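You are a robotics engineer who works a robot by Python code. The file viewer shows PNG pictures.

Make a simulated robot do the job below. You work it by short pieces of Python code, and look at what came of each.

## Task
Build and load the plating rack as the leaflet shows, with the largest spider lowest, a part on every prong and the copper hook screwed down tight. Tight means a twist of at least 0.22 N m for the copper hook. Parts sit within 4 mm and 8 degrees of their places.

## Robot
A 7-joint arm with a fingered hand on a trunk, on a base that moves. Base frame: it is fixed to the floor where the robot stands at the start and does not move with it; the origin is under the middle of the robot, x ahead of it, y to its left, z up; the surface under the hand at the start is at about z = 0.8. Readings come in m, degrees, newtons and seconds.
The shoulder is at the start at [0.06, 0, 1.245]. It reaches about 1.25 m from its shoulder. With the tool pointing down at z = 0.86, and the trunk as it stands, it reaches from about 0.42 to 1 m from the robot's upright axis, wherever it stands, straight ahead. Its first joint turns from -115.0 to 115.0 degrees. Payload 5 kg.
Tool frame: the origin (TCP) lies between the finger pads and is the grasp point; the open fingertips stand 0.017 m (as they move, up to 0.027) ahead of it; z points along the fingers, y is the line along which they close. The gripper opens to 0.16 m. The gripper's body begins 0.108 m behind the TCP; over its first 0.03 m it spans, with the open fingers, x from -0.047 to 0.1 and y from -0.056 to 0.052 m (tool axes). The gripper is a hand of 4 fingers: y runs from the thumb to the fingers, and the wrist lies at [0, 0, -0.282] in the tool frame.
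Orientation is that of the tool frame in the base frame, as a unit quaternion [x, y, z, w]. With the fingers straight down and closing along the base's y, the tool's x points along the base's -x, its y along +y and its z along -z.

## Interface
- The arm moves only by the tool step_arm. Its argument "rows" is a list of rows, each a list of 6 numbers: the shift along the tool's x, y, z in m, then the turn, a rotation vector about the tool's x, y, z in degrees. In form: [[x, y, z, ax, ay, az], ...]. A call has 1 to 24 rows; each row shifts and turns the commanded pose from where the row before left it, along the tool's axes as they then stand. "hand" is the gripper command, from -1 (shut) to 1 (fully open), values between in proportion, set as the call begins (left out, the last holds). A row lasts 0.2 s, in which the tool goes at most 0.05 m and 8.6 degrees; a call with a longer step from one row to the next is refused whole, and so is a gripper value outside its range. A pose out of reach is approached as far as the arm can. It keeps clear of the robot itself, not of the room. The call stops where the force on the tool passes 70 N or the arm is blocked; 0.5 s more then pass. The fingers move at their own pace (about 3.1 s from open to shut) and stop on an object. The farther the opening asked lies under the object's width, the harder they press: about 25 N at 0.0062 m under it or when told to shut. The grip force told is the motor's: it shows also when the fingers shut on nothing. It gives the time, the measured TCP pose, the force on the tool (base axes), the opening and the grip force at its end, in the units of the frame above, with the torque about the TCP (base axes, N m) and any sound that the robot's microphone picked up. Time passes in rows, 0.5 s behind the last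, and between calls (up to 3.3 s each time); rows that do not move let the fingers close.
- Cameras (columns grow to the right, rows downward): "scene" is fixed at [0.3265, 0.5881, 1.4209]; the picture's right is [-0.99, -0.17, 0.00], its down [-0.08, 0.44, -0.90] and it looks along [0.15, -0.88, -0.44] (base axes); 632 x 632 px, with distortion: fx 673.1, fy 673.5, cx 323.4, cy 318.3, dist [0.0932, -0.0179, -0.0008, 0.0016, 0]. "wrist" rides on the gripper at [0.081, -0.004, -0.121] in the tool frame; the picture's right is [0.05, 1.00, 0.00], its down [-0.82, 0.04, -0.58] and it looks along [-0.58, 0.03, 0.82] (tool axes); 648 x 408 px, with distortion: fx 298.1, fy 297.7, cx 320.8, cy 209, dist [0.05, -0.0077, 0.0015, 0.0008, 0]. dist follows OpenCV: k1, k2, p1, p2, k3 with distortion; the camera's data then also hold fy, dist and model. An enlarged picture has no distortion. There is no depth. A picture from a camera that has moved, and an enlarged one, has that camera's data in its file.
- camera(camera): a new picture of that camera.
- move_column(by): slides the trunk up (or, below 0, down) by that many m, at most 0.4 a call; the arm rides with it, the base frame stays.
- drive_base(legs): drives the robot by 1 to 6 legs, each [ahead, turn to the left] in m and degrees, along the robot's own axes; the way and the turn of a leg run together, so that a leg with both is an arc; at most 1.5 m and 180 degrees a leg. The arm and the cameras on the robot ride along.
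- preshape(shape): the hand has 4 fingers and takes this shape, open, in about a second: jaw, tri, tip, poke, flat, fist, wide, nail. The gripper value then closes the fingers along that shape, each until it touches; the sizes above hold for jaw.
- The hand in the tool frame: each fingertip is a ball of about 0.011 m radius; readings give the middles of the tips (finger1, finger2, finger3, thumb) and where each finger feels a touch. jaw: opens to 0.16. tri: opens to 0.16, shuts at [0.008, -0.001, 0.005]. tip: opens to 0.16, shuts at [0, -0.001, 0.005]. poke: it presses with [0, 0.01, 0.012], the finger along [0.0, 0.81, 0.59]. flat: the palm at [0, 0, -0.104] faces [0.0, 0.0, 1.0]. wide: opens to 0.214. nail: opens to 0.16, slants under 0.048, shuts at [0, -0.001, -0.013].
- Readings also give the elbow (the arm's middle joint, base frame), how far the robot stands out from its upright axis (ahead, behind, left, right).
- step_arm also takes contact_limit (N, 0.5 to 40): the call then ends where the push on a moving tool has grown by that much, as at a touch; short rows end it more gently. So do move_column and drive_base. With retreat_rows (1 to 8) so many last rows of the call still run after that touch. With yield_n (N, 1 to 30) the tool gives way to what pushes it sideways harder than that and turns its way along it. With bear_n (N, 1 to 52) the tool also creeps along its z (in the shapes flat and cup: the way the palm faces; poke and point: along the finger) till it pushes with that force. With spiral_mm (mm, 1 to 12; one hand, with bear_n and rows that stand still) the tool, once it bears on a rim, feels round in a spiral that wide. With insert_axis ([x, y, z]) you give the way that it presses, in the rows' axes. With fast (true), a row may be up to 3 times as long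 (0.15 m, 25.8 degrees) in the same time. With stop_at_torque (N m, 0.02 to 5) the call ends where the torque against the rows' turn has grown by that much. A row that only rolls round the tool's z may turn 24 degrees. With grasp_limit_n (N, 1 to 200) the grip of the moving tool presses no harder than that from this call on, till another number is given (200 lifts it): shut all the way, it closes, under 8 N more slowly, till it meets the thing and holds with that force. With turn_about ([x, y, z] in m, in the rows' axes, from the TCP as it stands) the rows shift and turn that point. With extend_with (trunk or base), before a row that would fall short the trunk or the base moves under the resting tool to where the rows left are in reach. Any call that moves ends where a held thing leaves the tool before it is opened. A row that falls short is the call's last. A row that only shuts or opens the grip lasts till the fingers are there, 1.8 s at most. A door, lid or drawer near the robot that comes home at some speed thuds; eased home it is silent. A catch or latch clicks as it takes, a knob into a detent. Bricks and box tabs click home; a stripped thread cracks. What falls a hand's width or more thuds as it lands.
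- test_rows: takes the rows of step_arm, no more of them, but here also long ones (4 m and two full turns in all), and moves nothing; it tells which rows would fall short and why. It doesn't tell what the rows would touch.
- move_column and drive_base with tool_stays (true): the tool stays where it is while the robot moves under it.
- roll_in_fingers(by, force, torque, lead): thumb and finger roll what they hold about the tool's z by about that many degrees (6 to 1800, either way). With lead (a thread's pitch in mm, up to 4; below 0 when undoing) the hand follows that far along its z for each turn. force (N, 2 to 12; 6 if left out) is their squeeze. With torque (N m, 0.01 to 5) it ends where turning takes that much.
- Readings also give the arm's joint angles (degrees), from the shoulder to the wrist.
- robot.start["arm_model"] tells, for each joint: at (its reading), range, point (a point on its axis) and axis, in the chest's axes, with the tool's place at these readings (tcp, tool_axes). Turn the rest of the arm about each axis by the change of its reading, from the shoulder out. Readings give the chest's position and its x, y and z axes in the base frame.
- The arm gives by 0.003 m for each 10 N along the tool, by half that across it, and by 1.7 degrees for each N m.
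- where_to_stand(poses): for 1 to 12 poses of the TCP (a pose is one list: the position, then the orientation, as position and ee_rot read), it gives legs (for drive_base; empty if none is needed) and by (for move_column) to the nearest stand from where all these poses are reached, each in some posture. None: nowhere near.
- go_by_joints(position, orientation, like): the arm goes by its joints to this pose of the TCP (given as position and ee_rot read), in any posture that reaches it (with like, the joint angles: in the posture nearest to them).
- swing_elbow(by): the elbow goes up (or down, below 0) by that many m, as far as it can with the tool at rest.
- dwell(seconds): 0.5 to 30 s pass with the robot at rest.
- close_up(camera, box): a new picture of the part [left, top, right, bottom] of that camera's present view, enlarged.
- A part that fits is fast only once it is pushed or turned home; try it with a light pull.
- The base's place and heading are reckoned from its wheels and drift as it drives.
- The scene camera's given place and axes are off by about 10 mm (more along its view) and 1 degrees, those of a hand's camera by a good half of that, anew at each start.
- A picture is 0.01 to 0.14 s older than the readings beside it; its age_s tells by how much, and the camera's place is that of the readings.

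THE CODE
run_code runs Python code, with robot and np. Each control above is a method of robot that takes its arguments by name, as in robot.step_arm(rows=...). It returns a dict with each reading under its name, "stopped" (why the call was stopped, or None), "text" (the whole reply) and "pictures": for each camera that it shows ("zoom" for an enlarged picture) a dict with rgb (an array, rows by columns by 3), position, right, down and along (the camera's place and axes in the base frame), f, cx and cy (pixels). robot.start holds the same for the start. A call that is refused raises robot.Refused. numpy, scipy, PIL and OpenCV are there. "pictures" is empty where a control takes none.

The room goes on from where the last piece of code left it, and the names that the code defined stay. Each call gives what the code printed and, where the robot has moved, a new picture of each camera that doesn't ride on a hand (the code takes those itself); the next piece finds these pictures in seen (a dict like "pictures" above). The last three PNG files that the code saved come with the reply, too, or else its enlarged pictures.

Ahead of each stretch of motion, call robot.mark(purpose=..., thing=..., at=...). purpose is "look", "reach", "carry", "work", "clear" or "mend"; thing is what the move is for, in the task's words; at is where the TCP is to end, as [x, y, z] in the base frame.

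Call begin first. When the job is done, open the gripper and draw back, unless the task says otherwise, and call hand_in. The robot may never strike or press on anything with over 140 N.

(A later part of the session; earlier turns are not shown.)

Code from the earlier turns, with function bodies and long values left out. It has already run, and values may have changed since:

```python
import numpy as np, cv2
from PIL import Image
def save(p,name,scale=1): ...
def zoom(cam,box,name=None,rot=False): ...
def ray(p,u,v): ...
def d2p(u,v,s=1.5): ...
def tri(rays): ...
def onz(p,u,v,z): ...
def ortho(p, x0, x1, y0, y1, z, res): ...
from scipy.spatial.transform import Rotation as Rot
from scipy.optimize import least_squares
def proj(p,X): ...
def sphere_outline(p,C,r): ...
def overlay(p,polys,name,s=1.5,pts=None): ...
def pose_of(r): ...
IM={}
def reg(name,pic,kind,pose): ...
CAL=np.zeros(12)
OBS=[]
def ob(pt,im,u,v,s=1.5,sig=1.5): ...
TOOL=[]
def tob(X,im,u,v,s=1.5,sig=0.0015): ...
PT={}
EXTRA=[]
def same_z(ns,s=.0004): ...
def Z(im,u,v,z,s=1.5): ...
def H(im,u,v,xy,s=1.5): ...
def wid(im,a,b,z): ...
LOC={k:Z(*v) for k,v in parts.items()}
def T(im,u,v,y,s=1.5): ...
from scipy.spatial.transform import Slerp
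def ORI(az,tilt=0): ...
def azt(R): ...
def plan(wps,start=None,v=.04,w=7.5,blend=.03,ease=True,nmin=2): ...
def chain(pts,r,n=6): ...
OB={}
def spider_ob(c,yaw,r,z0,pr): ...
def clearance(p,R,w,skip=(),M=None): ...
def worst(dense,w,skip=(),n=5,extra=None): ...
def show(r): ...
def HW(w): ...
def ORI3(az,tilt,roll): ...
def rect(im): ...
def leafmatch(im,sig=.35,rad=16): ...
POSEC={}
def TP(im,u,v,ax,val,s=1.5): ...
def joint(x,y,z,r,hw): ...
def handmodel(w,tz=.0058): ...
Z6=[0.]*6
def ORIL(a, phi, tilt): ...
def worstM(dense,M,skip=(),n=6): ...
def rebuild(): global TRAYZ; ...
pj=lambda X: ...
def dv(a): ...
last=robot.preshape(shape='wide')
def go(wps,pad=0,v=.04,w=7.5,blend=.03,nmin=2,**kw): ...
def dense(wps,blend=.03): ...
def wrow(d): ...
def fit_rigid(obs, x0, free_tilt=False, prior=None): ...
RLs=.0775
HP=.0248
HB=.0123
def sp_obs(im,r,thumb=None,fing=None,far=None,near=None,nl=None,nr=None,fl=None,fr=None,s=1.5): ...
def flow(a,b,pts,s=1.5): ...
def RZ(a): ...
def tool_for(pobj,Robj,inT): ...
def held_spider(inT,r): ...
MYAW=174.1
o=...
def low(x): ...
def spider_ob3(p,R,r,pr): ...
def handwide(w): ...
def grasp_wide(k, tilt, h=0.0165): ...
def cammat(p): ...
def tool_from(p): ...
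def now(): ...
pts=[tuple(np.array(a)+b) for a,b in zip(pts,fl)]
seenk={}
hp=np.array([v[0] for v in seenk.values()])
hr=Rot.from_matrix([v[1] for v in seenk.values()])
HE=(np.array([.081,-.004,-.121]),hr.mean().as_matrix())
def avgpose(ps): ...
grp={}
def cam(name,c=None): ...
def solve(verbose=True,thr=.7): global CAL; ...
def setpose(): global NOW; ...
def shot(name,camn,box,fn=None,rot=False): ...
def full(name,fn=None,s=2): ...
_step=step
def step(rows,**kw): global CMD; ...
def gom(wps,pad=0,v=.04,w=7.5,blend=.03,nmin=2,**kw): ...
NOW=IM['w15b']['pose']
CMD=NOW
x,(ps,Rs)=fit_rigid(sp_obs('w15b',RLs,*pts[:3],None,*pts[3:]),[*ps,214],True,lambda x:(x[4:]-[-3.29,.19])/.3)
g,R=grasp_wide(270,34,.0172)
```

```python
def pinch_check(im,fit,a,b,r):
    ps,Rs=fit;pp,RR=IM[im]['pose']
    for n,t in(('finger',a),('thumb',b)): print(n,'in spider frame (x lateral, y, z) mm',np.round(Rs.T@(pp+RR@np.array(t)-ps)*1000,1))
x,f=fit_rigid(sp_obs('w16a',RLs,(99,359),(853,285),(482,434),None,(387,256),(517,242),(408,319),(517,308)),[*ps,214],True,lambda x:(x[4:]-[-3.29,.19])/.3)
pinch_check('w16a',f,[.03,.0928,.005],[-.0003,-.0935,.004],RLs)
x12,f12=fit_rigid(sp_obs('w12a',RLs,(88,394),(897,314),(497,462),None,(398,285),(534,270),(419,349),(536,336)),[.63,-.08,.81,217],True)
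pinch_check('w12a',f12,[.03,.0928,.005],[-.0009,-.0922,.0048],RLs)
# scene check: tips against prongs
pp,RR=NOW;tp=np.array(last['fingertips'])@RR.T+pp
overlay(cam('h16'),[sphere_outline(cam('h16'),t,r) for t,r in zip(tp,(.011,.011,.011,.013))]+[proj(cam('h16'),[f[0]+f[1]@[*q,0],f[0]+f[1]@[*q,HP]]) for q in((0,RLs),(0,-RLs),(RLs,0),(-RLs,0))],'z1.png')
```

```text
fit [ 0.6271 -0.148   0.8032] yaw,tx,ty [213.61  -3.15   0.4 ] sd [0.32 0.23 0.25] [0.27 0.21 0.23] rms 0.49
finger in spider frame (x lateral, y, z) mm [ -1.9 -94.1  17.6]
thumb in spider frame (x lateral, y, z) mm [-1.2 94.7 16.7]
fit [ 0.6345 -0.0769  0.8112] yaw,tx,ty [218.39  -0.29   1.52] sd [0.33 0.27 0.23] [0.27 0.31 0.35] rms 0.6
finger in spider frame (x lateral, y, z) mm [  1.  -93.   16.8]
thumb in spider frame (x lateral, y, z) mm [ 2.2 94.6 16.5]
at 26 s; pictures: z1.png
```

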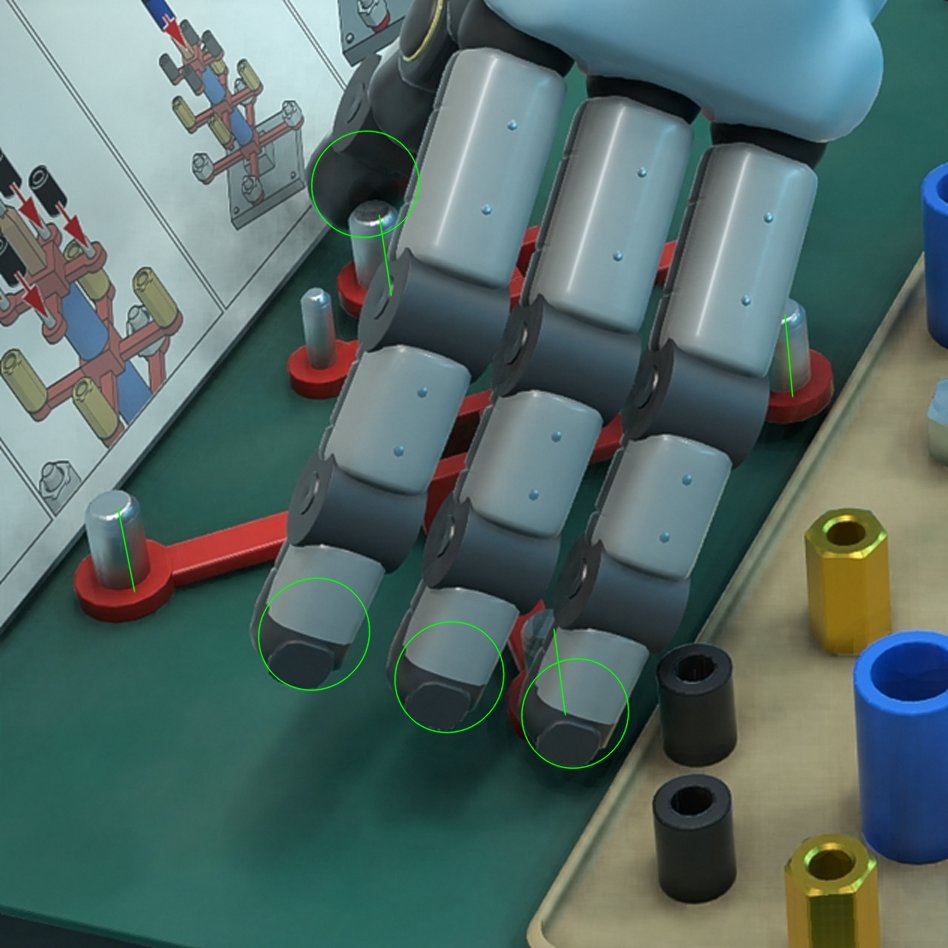

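```python
step([Z6]*5,hand=.140/.107-1,grasp_limit_n=18);print(last['fingertips'])
shot('w17a','wrist',[80,50,590,260],'z1.png')
robot.mark(purpose='carry',thing='largest spider',at=[0.525,-0.434,0.86])
step([wrow([0,0,d]) for d in(.002,.003,.004,.003)]+[Z6]*2);print(last['fingertips'])
shot('w18a','wrist',[80,50,590,260],'z2.png');shot('h18','scene',[125,390,280,545],'z3.png')
```

```text
t 28.2 stopped None p [ 0.6392 -0.1422  0.8324] az/tilt/roll (np.float64(205.78), np.float64(32.2), np.float64(3.07)) F [-0.9, 0.1, 2.7] T [-0.12, -0.04, -0.05] w 0.1507 gf 17.9
  tips [0.0005, 0.067, 0.0092] [0.0005, -0.0902, 0.0049] j [55.6, 58.4, 33.3, 123.9, -13.0, -9.9, -141.5]
  | mean force: [-0.1, -0.11, 0.64]
  | touch: [[0.0277, 0.0863, -0.0014], -, -, [-0.0004, -0.079, 0.0003]]
  | joints allow a turn about the tool's z of: [320.0, -150.0]
  meas-cmd mm [1.7 1.2 1.9] deg [ 0.34 -0.18 -0.18]
[[0.0302, 0.0951, 0.0043], [0.0005, 0.067, 0.0092], [-0.0296, 0.0675, 0.0086], [0.0005, -0.0902, 0.0049]]
t 29.5 stopped None p [ 0.637  -0.1422  0.8438] az/tilt/roll (np.float64(205.78), np.float64(32.09), np.float64(3.09)) F [0.8, 0.2, -1.9] T [-0.03, -0.02, -0.01] w 0.1511 gf 18.0
  tips [0.0005, 0.067, 0.0092] [0.0005, -0.0902, 0.0049] j [56.2, 57.2, 34.0, 124.4, -13.1, -9.1, -140.9]
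  | mean force: [-0.09, -0.02, -1.79]
  | touch: [[0.0278, 0.086, -0.0009], -, -, [0.0005, -0.0803, 0.0011]]
  | joints allow a turn about the tool's z of: [340.0, -150.0]
  meas-cmd mm [-0.5  1.2  1.3] deg [ 0.31 -0.07 -0.17]
[[0.0296, 0.094, 0.0035], [0.0005, 0.067, 0.0092], [-0.0296, 0.0675, 0.0086], [0.0005, -0.0902, 0.0049]]
at 30 s; pictures: scene, z1.png, z2.png, z3.png
```

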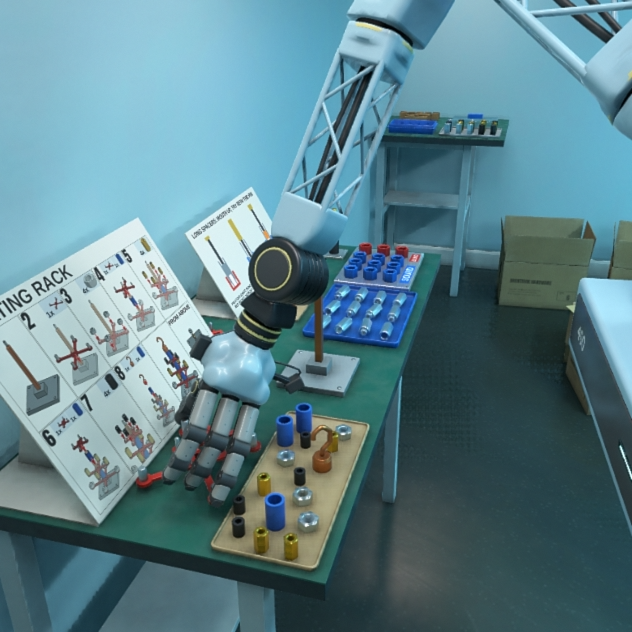

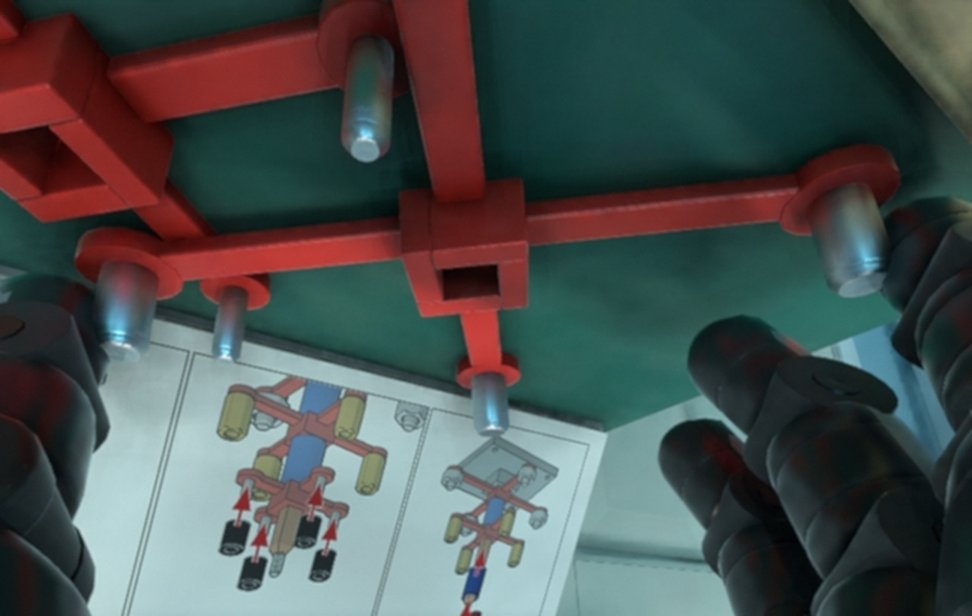

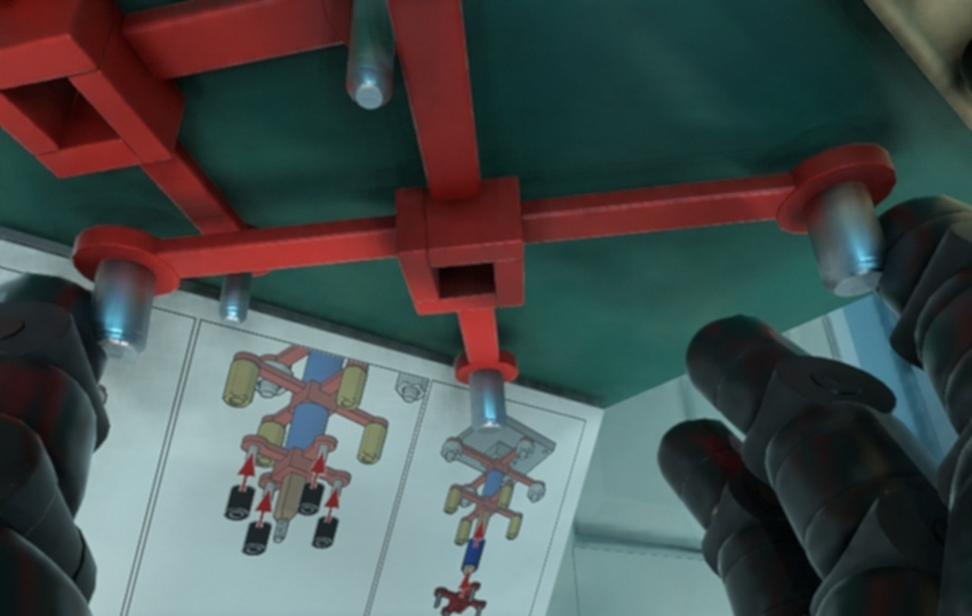

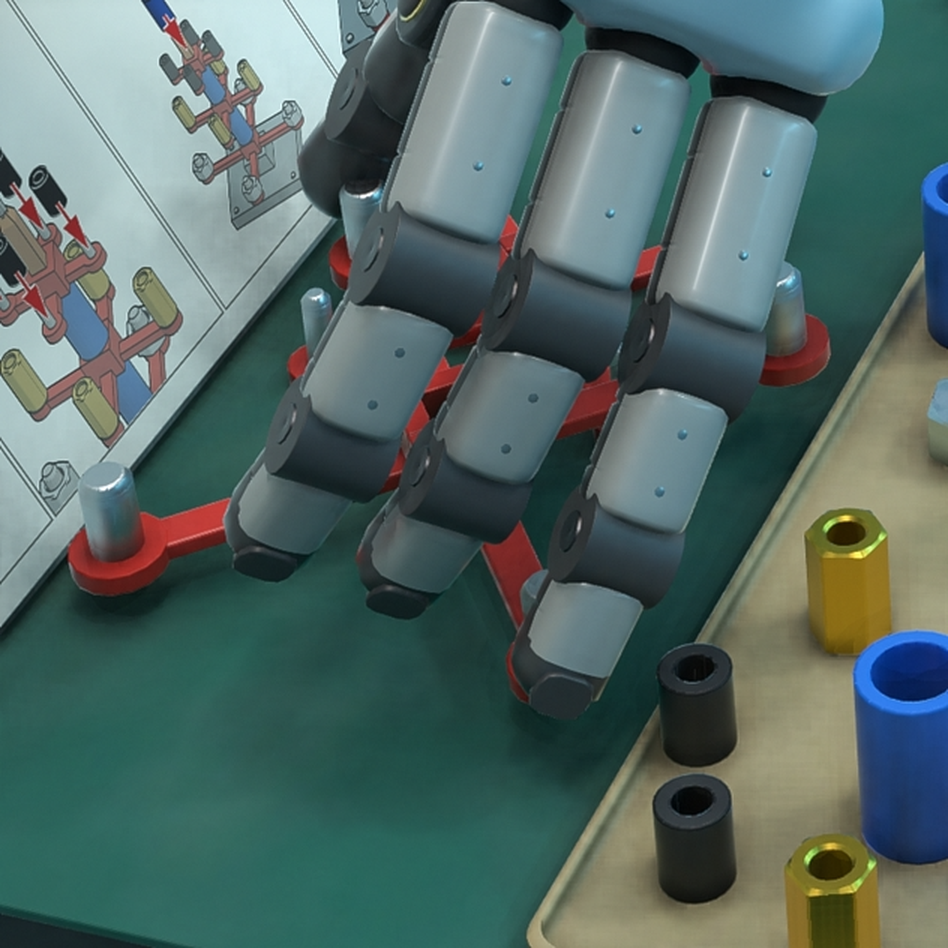

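```python
last=robot.dwell(seconds=2);show(last);setpose()
shot('w19a','wrist',[80,50,590,260],'z1.png')
P_=[(120,335),(855,270),(466,280),(488,405),(398,190),(520,180),(100,240),(860,160),(700,350)]
print(flow('w18a','w19a',P_).round(2));print(flow('w17a','w18a',[(124,337),(859,272),(470,283),(490,410)]).round(2))
```

```text
t 31.5 stopped None p [ 0.6369 -0.1421  0.8438] az/tilt/roll (np.float64(205.78), np.float64(32.09), np.float64(3.09)) F [-0.6, 1.1, -2.6] T [-0.01, -0.02, -0.01] w 0.1507 gf 17.3
  tips [0.0005, 0.067, 0.0092] [-0.0002, -0.0924, 0.0049] j [56.2, 57.2, 34.0, 124.4, -13.1, -9.1, -140.9]
  | mean force: [-0.14, -0.05, -1.9]
  | touch: [[0.0282, 0.0843, -0.0003], -, -, [0.0002, -0.0812, 0.0004]]
[[ -8.17  -0.56]
 [-10.46  -2.26]
 [ -7.9   -1.36]
 [ -6.02  -3.59]
 [ -8.79  -2.79]
 [ -8.55  -1.16]
 [ -7.23  -0.67]
 [-10.52  -1.48]
 [  0.67  -0.46]]
[[ -2.67  -2.23]
 [ -4.23  -0.53]
 [-10.39  -0.9 ]
 [ -2.05  -1.64]]
at 32 s; pictures: scene, z1.png
```

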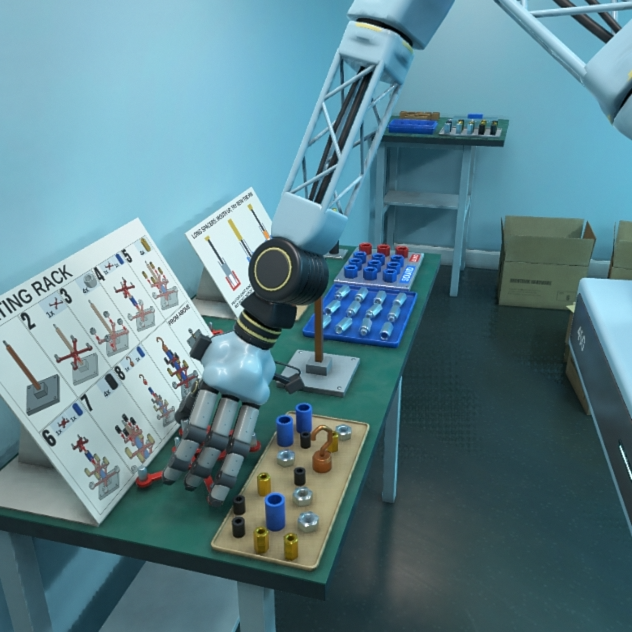

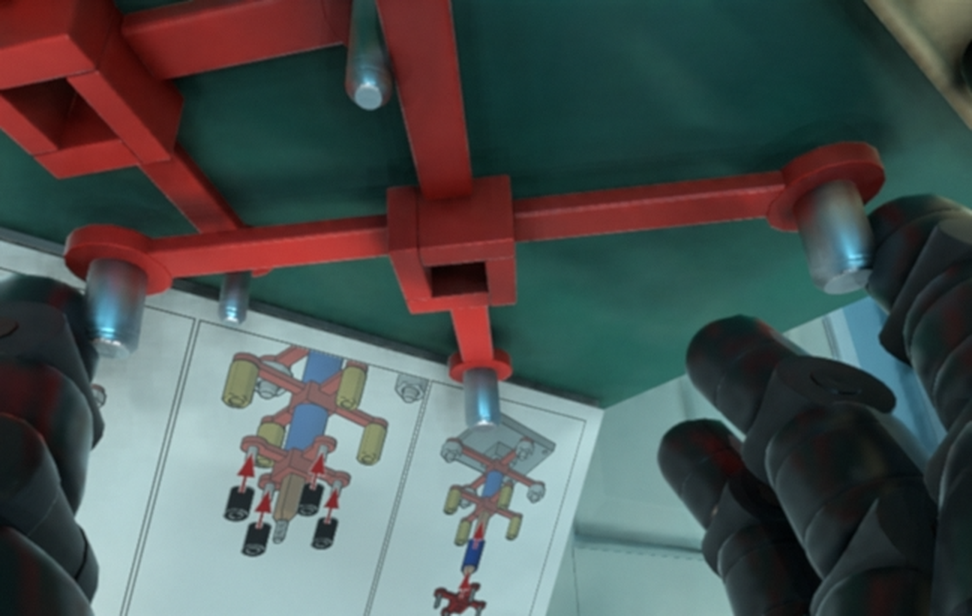

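```python
x,(ps,Rs)=fit_rigid(sp_obs('w19a',RLs,(112,351),(847,285),(484,423),None,(389,252),(516,239),(410,313),(517,304)),[*ps,214],True)
pp,RR=NOW;inT=(RR.T@(ps-pp),RR.T@Rs);print(inT[0])
MT=PT['top'].copy();OB.pop('L',None)
pa,Ra=tool_for(MT+[0,0,.013],RZ(MYAW),inT)
p0,R0=NOW;sl=Slerp([0,1],Rot.from_matrix([R0,Ra]))
wps=[(p0+[-.004,0,.07],sl([.08]).as_matrix()[0]),(np.array([.575,-.27,pa[2]+.006]),sl([.6]).as_matrix()[0]),(pa,Ra)]
M=handwide(.165);M['held']=held_spider(inT,RLs)
rows,_,d=plan(wps,start=NOW,v=.026,blend=.07);print(len(rows),worstM(d,M,n=8),azt(Ra))
rows=[[v*.4 for v in rows[0]],[v*.6 for v in rows[0]]]+rows[1:]
step(rows+[Z6]);print(last['fingertips'])
shot('w20a','wrist',[80,30,590,260],'z1.png');shot('h20','scene',[255,210,385,340],'z2.png');shot('w20b','wrist',[250,60,390,200],'z3.png')
```

```text
fit [ 0.6279 -0.1472  0.8134] yaw,tx,ty [214.38  -3.07   2.35] sd [0.37 0.26 0.28] [0.3  0.34 0.4 ] rms 0.71
[ 0.0257 -0.0016  0.0207]
19 [('held-M', 1.0), ('held-table', 5.4), ('f1-blk3', 7.7), ('held-leaf', 9.4), ('held-mast', 12.0), ('held-rim', 12.2), ('held-blk3', 13.6), ('f1-rim', 14.0)] (np.float64(165.74), np.float64(35.49), np.float64(4.81))
t 36.2 stopped None p [ 0.5226 -0.4372  1.0569] az/tilt/roll (np.float64(165.77), np.float64(35.43), np.float64(4.22)) F [-0.4, 0.7, -1.2] T [-0.04, -0.03, 0.0] w 0.149 gf 17.6
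  tips [0.0005, 0.067, 0.0092] [0.0002, -0.0935, 0.0044] j [94.9, 36.6, 49.4, 126.4, -10.1, 2.8, -122.4]
  | touch: [[0.028, 0.0843, -0.0001], -, -, [0.0015, -0.082, 0.0007]]
  | joints allow a turn about the tool's z of: [360.0, -110.0]
  meas-cmd mm [1.2 0.6 2.3] deg [-0.24  0.14 -0.14]
[[0.0298, 0.0923, 0.0055], [0.0005, 0.067, 0.0092], [-0.0296, 0.0675, 0.0086], [0.0002, -0.0935, 0.0044]]
at 36 s; pictures: scene, z1.png, z2.png, z3.png
```

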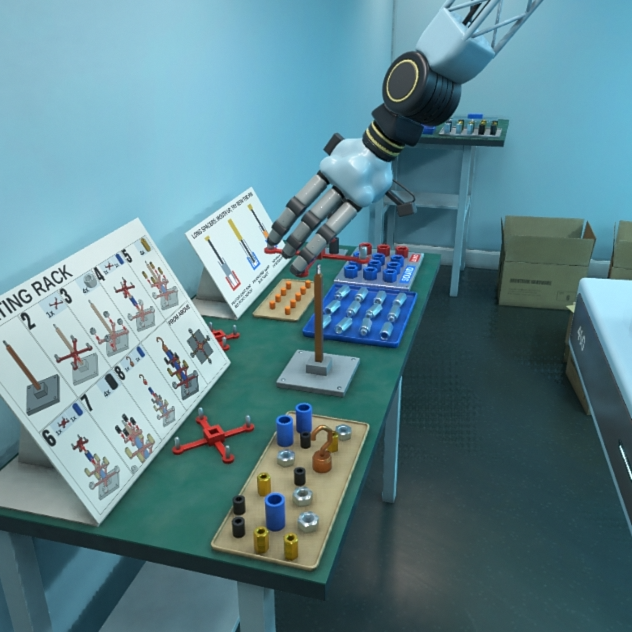

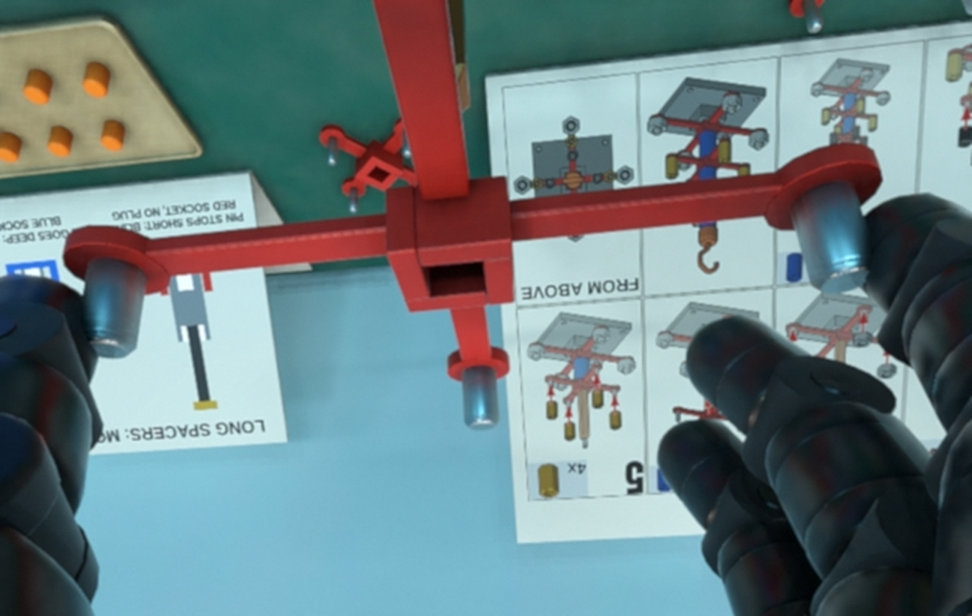

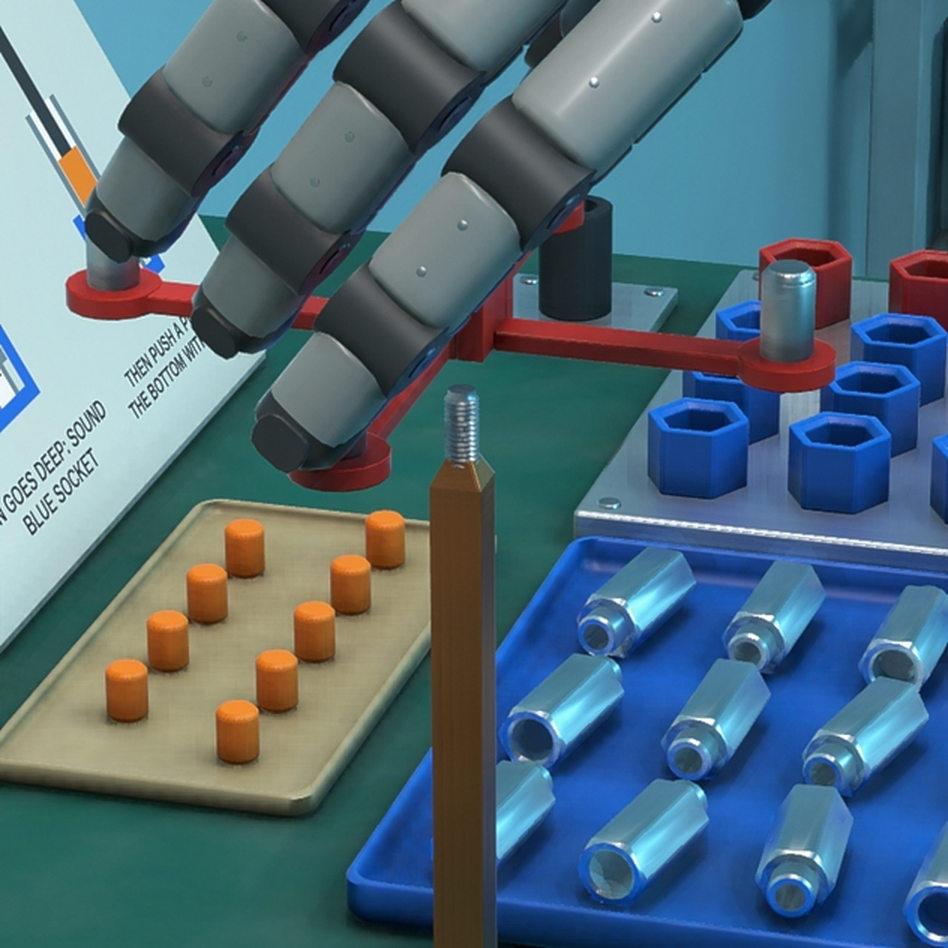

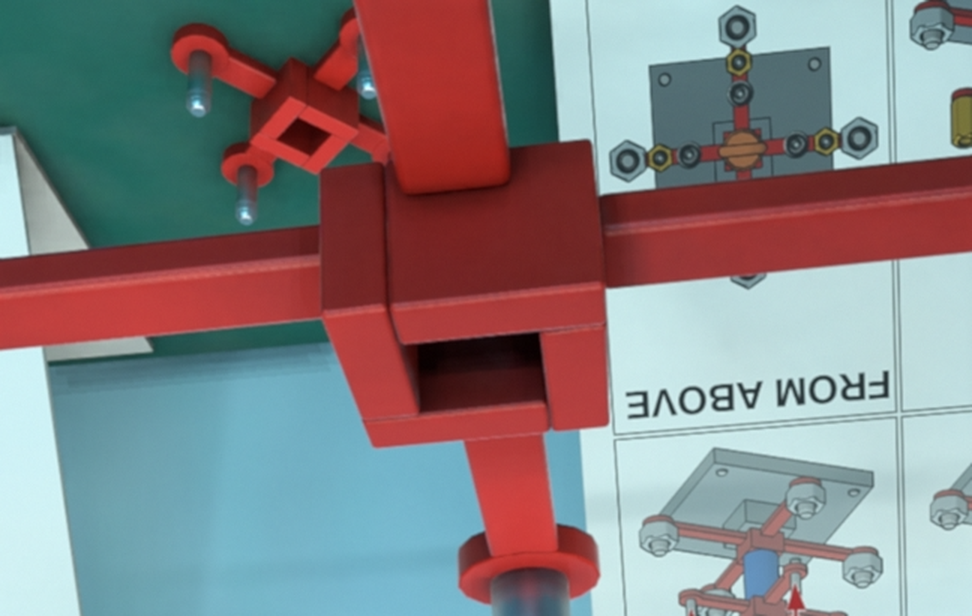

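```python
shot('w20c','wrist',[285,0,375,110],'z1.png');shot('h20b','scene',[298,240,368,310],'z2.png')
```

```text
at 36 s; pictures: z1.png, z2.png
```

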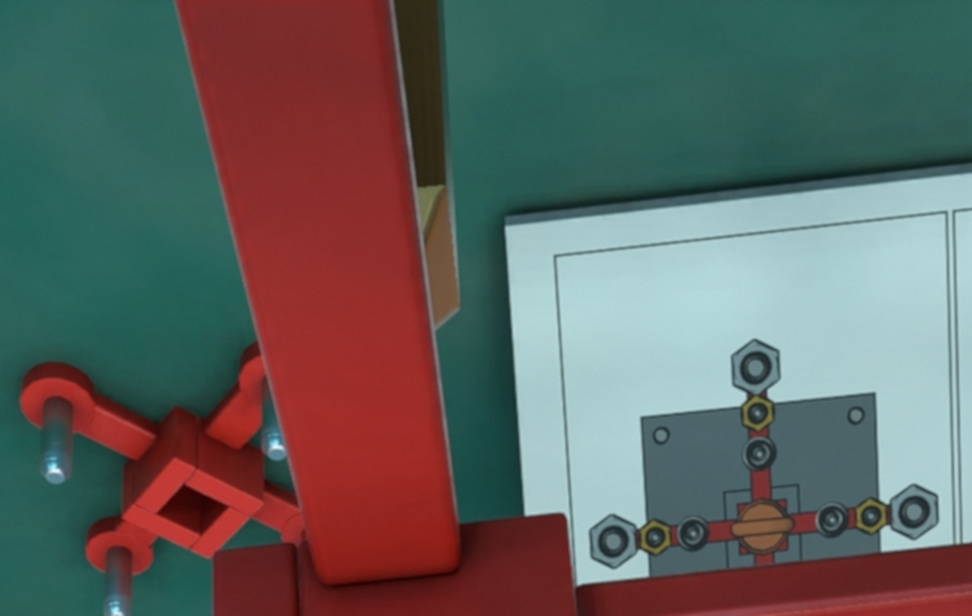

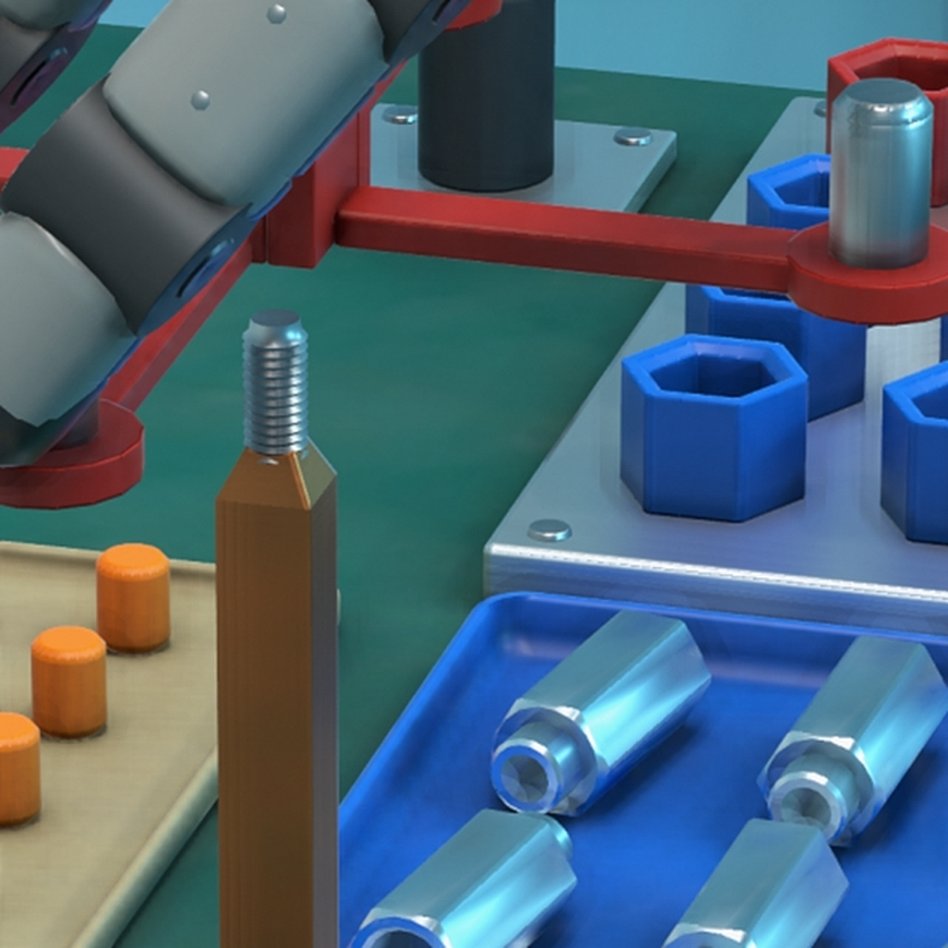

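```python
def local_fit(bodies,obs,sig_pose=(.0014,.0008),quiet=False):
    # bodies: name -> (p, R, sigma_p[3], sigma_rot_deg[3]); obs: (body, image, model point, u, v[, scale[, sigma]])
    names=list(bodies);C={o[1]:cam(o[1]) for o in obs};pp,RR=IM[[o[1] for o in obs if IM[o[1]]['kind']=='w'][0]]['pose']
    def un(x): return {n:(bodies[n][0]+x[6+6*i:9+6*i],Rot.from_rotvec(x[9+6*i:12+6*i]).as_matrix()@bodies[n][1]) for i,n in enumerate(names)}
    def res(x):
        B=un(x);dR=Rot.from_rotvec(x[:3]).as_matrix();r=[]
        for o in obs:
            p,R=B[o[0]];W=p+R@np.array(o[2],float)
            if IM[o[1]]['kind']=='w': W=(W-pp-x[3:6])@dR+pp
            s=o[5] if len(o)>5 else 1.5;sg=o[6] if len(o)>6 else 2.
            r+=list((proj(C[o[1]],W)[0]-d2p(o[3],o[4],s))*s/sg)
        r+=list(x[:3]/sig_pose[0])+list(x[3:6]/sig_pose[1])
        for i,n in enumerate(names): r+=list(x[6+6*i:9+6*i]/np.array(bodies[n][2]))+list(x[9+6*i:12+6*i]/np.radians(bodies[n][3]))
        return np.array(r)
    s=least_squares(res,np.zeros(6+6*len(names)),x_scale=.001);B=un(s.x)
    hand=(pp+s.x[3:6],Rot.from_rotvec(s.x[:3]).as_matrix()@RR);cov=np.linalg.inv(s.jac.T@s.jac)
    if not quiet:
        print('hand corr mm',np.round(s.x[3:6]*1000,2),'res',np.round(s.fun[:2*len(obs)],1))
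        for n in names:
            R=B[n][1];print(n,np.round(B[n][0],4),'yaw',round(np.degrees(np.arctan2(R[1,0],R[0,0])),2),'axis lean deg',np.round(np.degrees(R[:2,2]),2))
        if len(names)==2:
            J=np.zeros((3,len(s.x)));J[:,6:9]=np.eye(3);J[:,12:15]=-np.eye(3)
            print('diff mm',np.round((B[names[0]][0]-B[names[1]][0])*1000,2),'sd',np.round(np.sqrt(np.diag(J@cov@J.T))*1000,2))
    return B,hand
MASTB=lambda:(PT['top'],RZ(MYAW),[.0006]*3,[.02,.02,.1])
SH=-.0211
mo=[('mast','w20c',[.006,-.006,SH],444,186),('mast','w20c',[-.006,-.006,SH],459,307),('mast','h20b',[0,0,0],275,317),('mast','h20b',[-.006,-.006,SH],216,501),('mast','h20b',[.006,-.006,SH],310,510),('mast','h20b',[.006,.006,SH],337,474)]
so=[('sp',)+q for q in sp_obs('w20a',RLs,(111,351),(843,284),(482,422))+sp_obs('w20b',RLs,None,None,None,None,(323,314),(604,286),(372,449),(609,425))]
so+=[('sp','w20b',[HB,HB,0],320,168),('sp','w20b',[HB,-HB,0],591,139),('sp','h20b',[RLs,0,HP],883,91),('sp','h20b',[HB,-HB,0],314,269),('sp','h20',[-RLs,0,.004],113,284)]
pp,RR=NOW
B,hand=local_fit({'sp':(pp+RR@inT[0],RR@inT[1],[.01]*3,[5]*3),'mast':MASTB()},so+mo)
```

```text
hand corr mm [ 0.04  0.99 -0.76] res [-0.6 -0.9 -0.2 -1.   0.4  2.  -0.2  0.2 -0.4 -0.1  1.2 -0.4 -0.3  0.7  0.8 -0.3 -0.6 -0.7 -1.1 -0.5 -0.1 -0.6  1.1  0.1  0.4 -0.3 -0.3  0.9  0.2  3.2 -0.3
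 -1.1  0.3 -0.5  0.4 -1. ]
sp [ 0.5154 -0.4342  1.0234] yaw 174.2 axis lean deg [-0.51  0.75]
mast [ 0.5117 -0.4348  1.0101] yaw 174.11 axis lean deg [ 0. -0.]
diff mm [ 3.68  0.58 13.31] sd [0.18 0.16 0.2 ]
at 36 s; pictures: none, as the robot has not moved
```

```python
inT=(hand[1].T@(B['sp'][0]-hand[0]),hand[1].T@B['sp'][1]);NOW=hand;CMD=hand
MT=B['mast'][0].copy()
pa,Ra=tool_for(MT+[0,0,.007],RZ(MYAW),inT);pb,_=tool_for(MT+[0,0,-.012],RZ(MYAW),inT);pc_,_=tool_for(MT+[0,0,-.030],RZ(MYAW),inT)
r1,_,_=plan([(pa,Ra),(pb,Ra)],start=NOW,v=.004,w=.5,blend=0,ease=False);r2,_,_=plan([(pc_,Ra)],start=(pb,Ra),v=.003,ease=False)
step(r1+r2+[Z6]*2,contact_limit=4)
shot('w21a','wrist',[80,30,590,260],'z1.png');shot('h21','scene',[255,230,385,360],'z2.png')
```

```text
t 39.5 stopped None p [ 0.5195 -0.4383  1.0119] az/tilt/roll (np.float64(165.76), np.float64(34.71), np.float64(4.97)) F [-0.7, 0.2, -0.8] T [0.0, -0.01, 0.0] w 0.1486 gf 18.1
  tips [-0.0007, 0.0657, 0.0091] [0.0002, -0.0932, 0.0031] j [91.8, 40.4, 44.9, 126.2, -11.8, -0.2, -122.5]
  | mean force: [0.37, 0.27, -2.35]
  | touch: [[0.0275, 0.0841, -0.0003], -, -, [0.0011, -0.0829, 0.0014]]
  | joints allow a turn about the tool's z of: [360.0, -200.0]
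  meas-cmd mm [-0.2 -0.9 -0.3] deg [0.16 0.01 0.15]
at 40 s; pictures: scene, z1.png, z2.png
```

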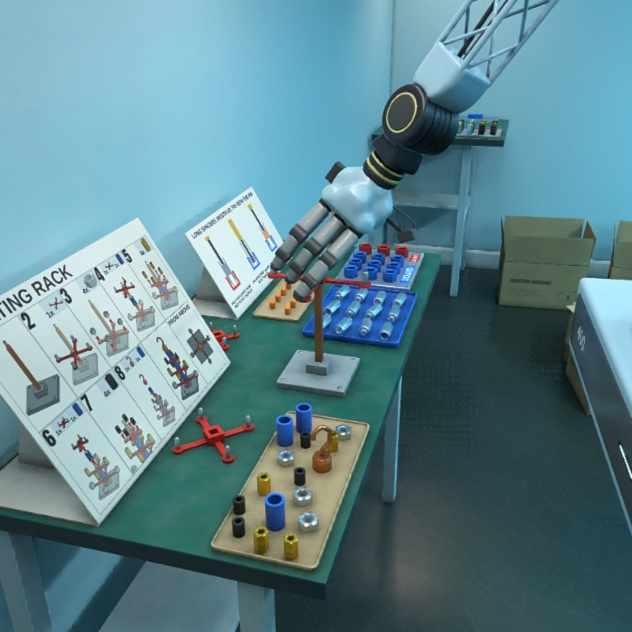

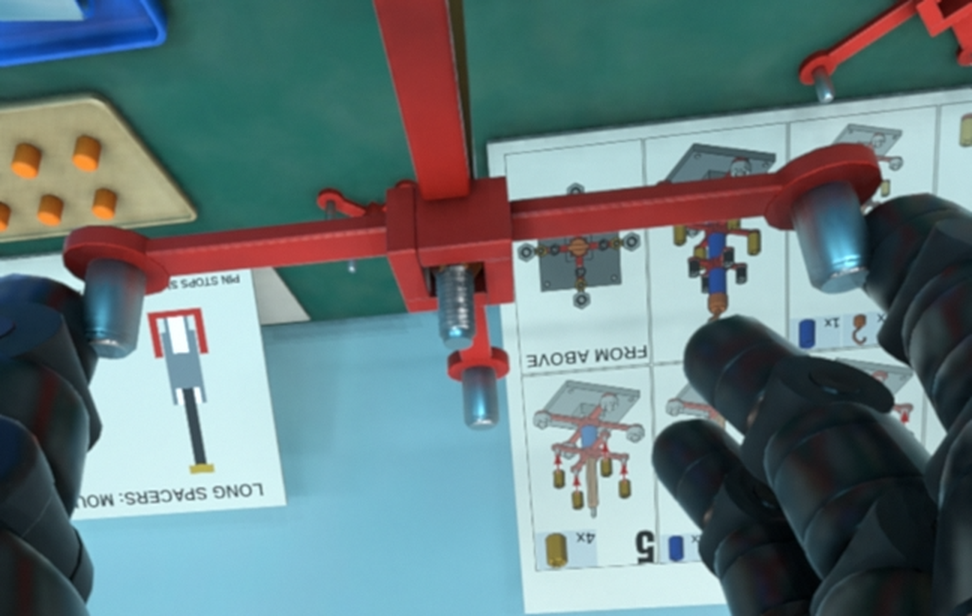

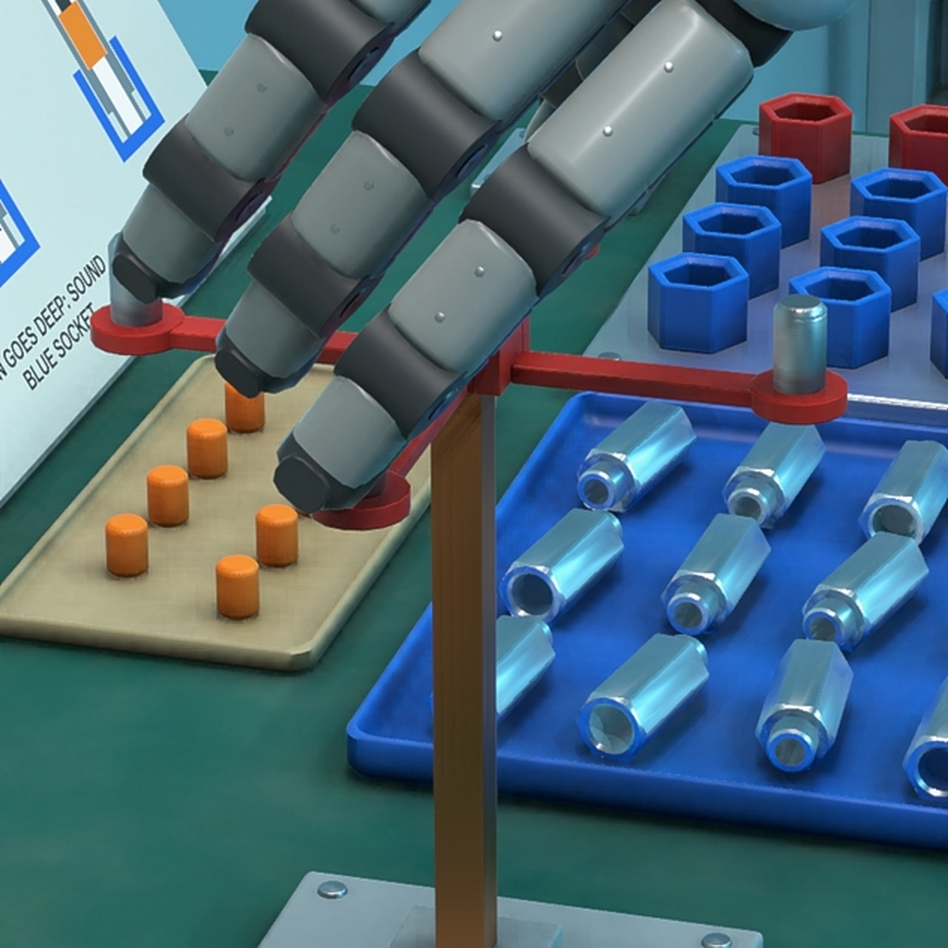

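```python
print(PT['blockNL'],PT['footNL'],PT['footNR'])
SEAT=.8303
pe,_=tool_for([MT[0],MT[1],SEAT],RZ(MYAW),inT)
print(worstM(([pe+[0,0,d] for d in np.arange(0,.1,.01)],[Ra]*10),handwide(.165)))
go([(pe+[0,0,.055],Ra)],v=.012)
r1,_,_=plan([(pe+[0,0,.005],Ra)],start=CMD,v=.005,ease=False)
step(r1+[wrow([0,0,-.0015])]*5+[Z6]*2,contact_limit=3.5)
shot('h22','scene',[255,270,385,400],'z2.png');full('w22','z1.png')
```

```text
[ 0.5319 -0.4166  0.8297] [ 0.5186 -0.429   0.829 ] [ 0.5067 -0.4276  0.8297]
[('palm-mast', 9.8), ('f3-mast', 20.5), ('f1-mast', 33.7), ('th-mast', 34.7), ('f1-table', 37.2), ('th-table', 38.0)]
t 41.8 stopped None p [ 0.5184 -0.4383  0.9171] az/tilt/roll (np.float64(165.76), np.float64(34.71), np.float64(4.97)) F [0.1, 0.4, -2.1] T [-0.06, -0.03, 0.02] w 0.1486 gf 18.3
  tips [-0.0007, 0.0657, 0.0091] [-0.0006, -0.0933, 0.0037] j [85.3, 49.5, 36.2, 124.9, -15.3, -9.0, -123.5]
  | touch: [[0.0278, 0.0832, 0.0012], -, -, [0.0008, -0.0822, 0.0009]]
  | joints allow a turn about the tool's z of: [180.0, -120.0]
  meas-cmd mm [-1.3 -0.9 -0.3] deg [0.16 0.01 0.15]
t 45.8 stopped stopped in row 17: the force on the tool changed by as much as was asked; the commanded pose now lies on the row's line, as far along as the tool got p [ 0.5183 -0.4367  0.8609] az/tilt/roll (np.float64(165.76), np.float64(34.71), np.float64(4.97)) F [0.5, 0.0, -1.9] T [-0.04, -0.03, 0.04] w 0.1486 gf 17.6
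  tips [-0.0007, 0.0657, 0.0091] [-0.0006, -0.0933, 0.0037] j [83.3, 55.7, 33.1, 123.1, -13.9, -13.1, -127.8]
  | touch: [[0.0288, 0.0834, 0.0008], -, -, [0.0013, -0.0819, 0.0008]]
  | joints allow a turn about the tool's z of: [170.0, -160.0]
  | stopped in row 17: the force on the tool changed by as much as was asked; the commanded pose now lies on the row's line, as far along as the tool got
at 46 s; pictures: scene, z2.png, z1.png
```

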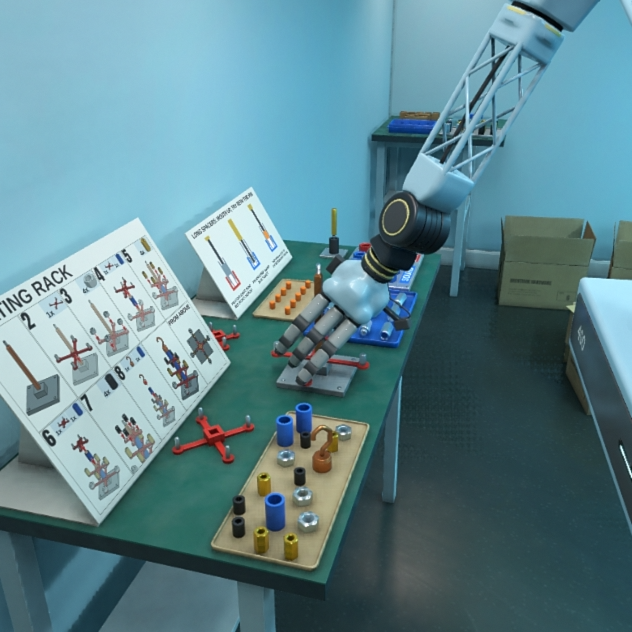

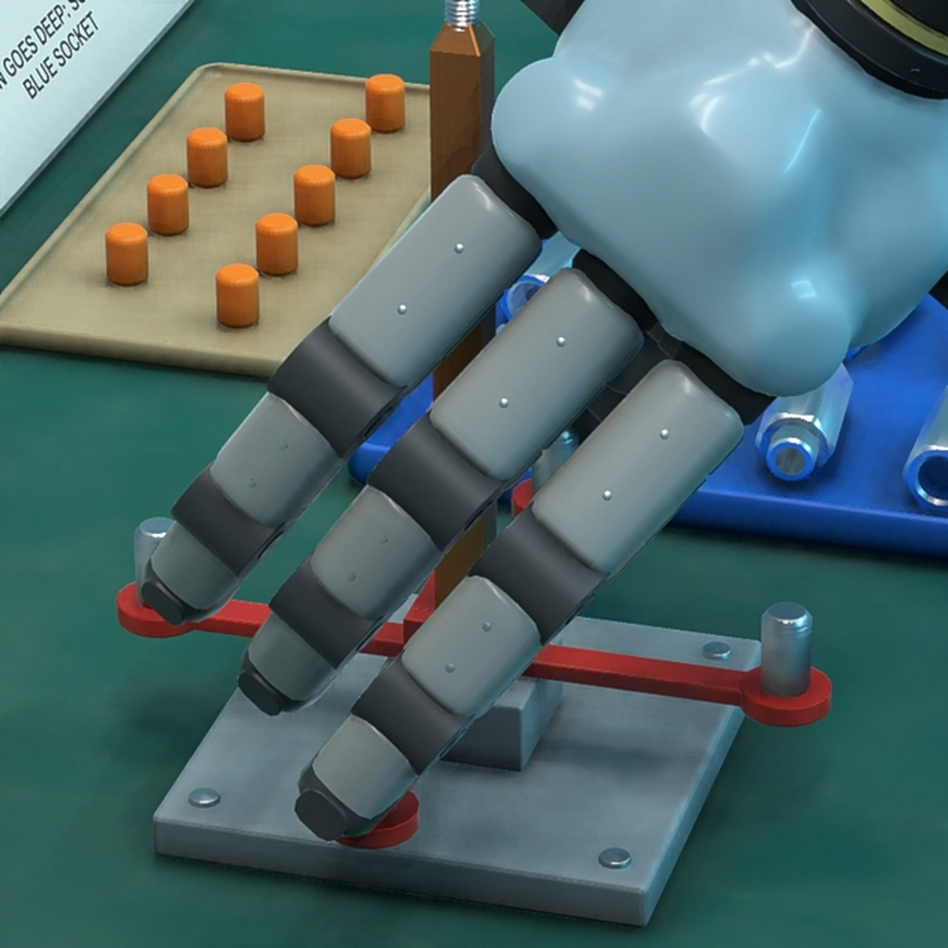

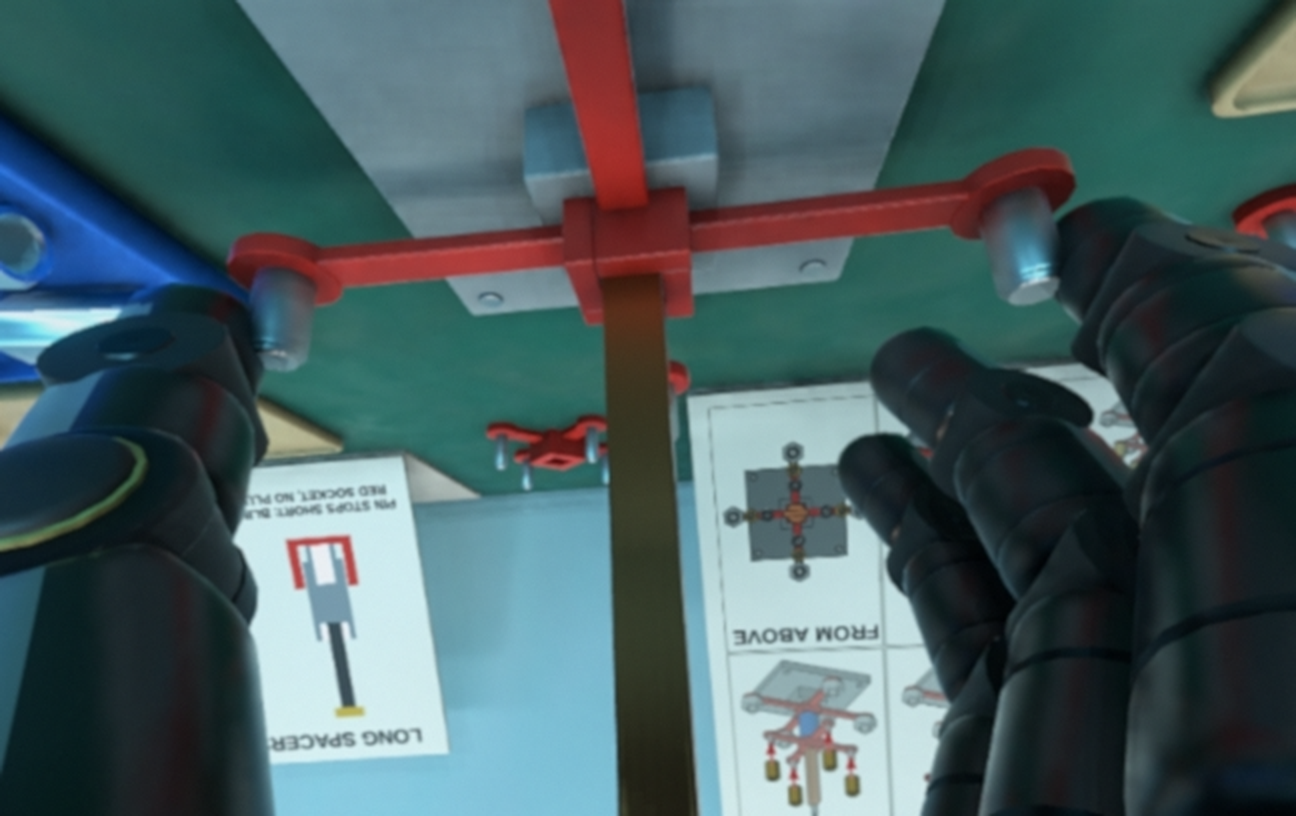

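```python
shot('w22a','wrist',[200,20,460,200],'z1.png')
rebuild();print(TRAYZ,{k:np.round(v,4) for k,v in LOC.items()})
def hexfit(im,c,z,corners,Rc):
    a=[np.degrees(np.arctan2(*(Z(im,*q,z)-c)[[1,0]])) for q in corners];rr=[np.linalg.norm((Z(im,*q,z)-c)[:2]) for q in corners]
    m=np.degrees(np.angle(np.mean(np.exp(6j*np.radians(a)))))/6
    return round(m%60,1),np.round(np.array(a)%60,0),np.round(np.array(rr)*1000,1)
tiles=[]
for k in['nut1','nut2','nut3','nut4','brass1','brass2','brass3','brass4']:
    c=LOC[k];u,v=proj(cam('sc0'),c)[0]
    shot('t_'+k,'scene',[int(u-20),int(v-14),int(u+20),int(v+26)])
    t=ortho(cam('t_'+k),c[0]-.018,c[0]+.018,c[1]-.018,c[1]+.018,c[2]-.001,.00012)[:300,:300];tiles.append(t)
Image.fromarray(np.vstack([np.hstack(tiles[:4]),np.hstack(tiles[4:])])).save('z2.png')
```

```text
0.8032797999009651 {'nut1': array([ 0.4424, -0.2575,  0.8169]), 'nut2': array([ 0.5142, -0.1833,  0.8171]), 'nut3': array([ 0.4748, -0.1083,  0.8169]), 'nut4': array([ 0.4585, -0.0643,  0.8169]), 'brass1': array([ 0.4534, -0.2238,  0.8313]), 'brass2': array([ 0.5287, -0.115 ,  0.8319]), 'brass3': array([ 0.5066, -0.0181,  0.832 ]), 'brass4': array([ 0.4694, -0.0144,  0.8313]), 'blk1': array([ 0.4944, -0.2265,  0.8233]), 'blk2': array([ 0.4862, -0.145 ,  0.8233]), 'blk3': array([ 0.5516, -0.0761,  0.824 ]), 'blk4': array([ 0.5409, -0.0382,  0.824 ]), 'blue1': array([ 0.5048, -0.2655,  0.8436]), 'blue2': array([ 0.5263, -0.2299,  0.8433]), 'blue3': array([ 0.4997, -0.0609,  0.844 ]), 'hook': array([ 0.4617, -0.1825,  0.8033]), 'S': array([ 0.7275, -0.5262,  0.8163])}
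at 46 s; pictures: z1.png, z2.png
```

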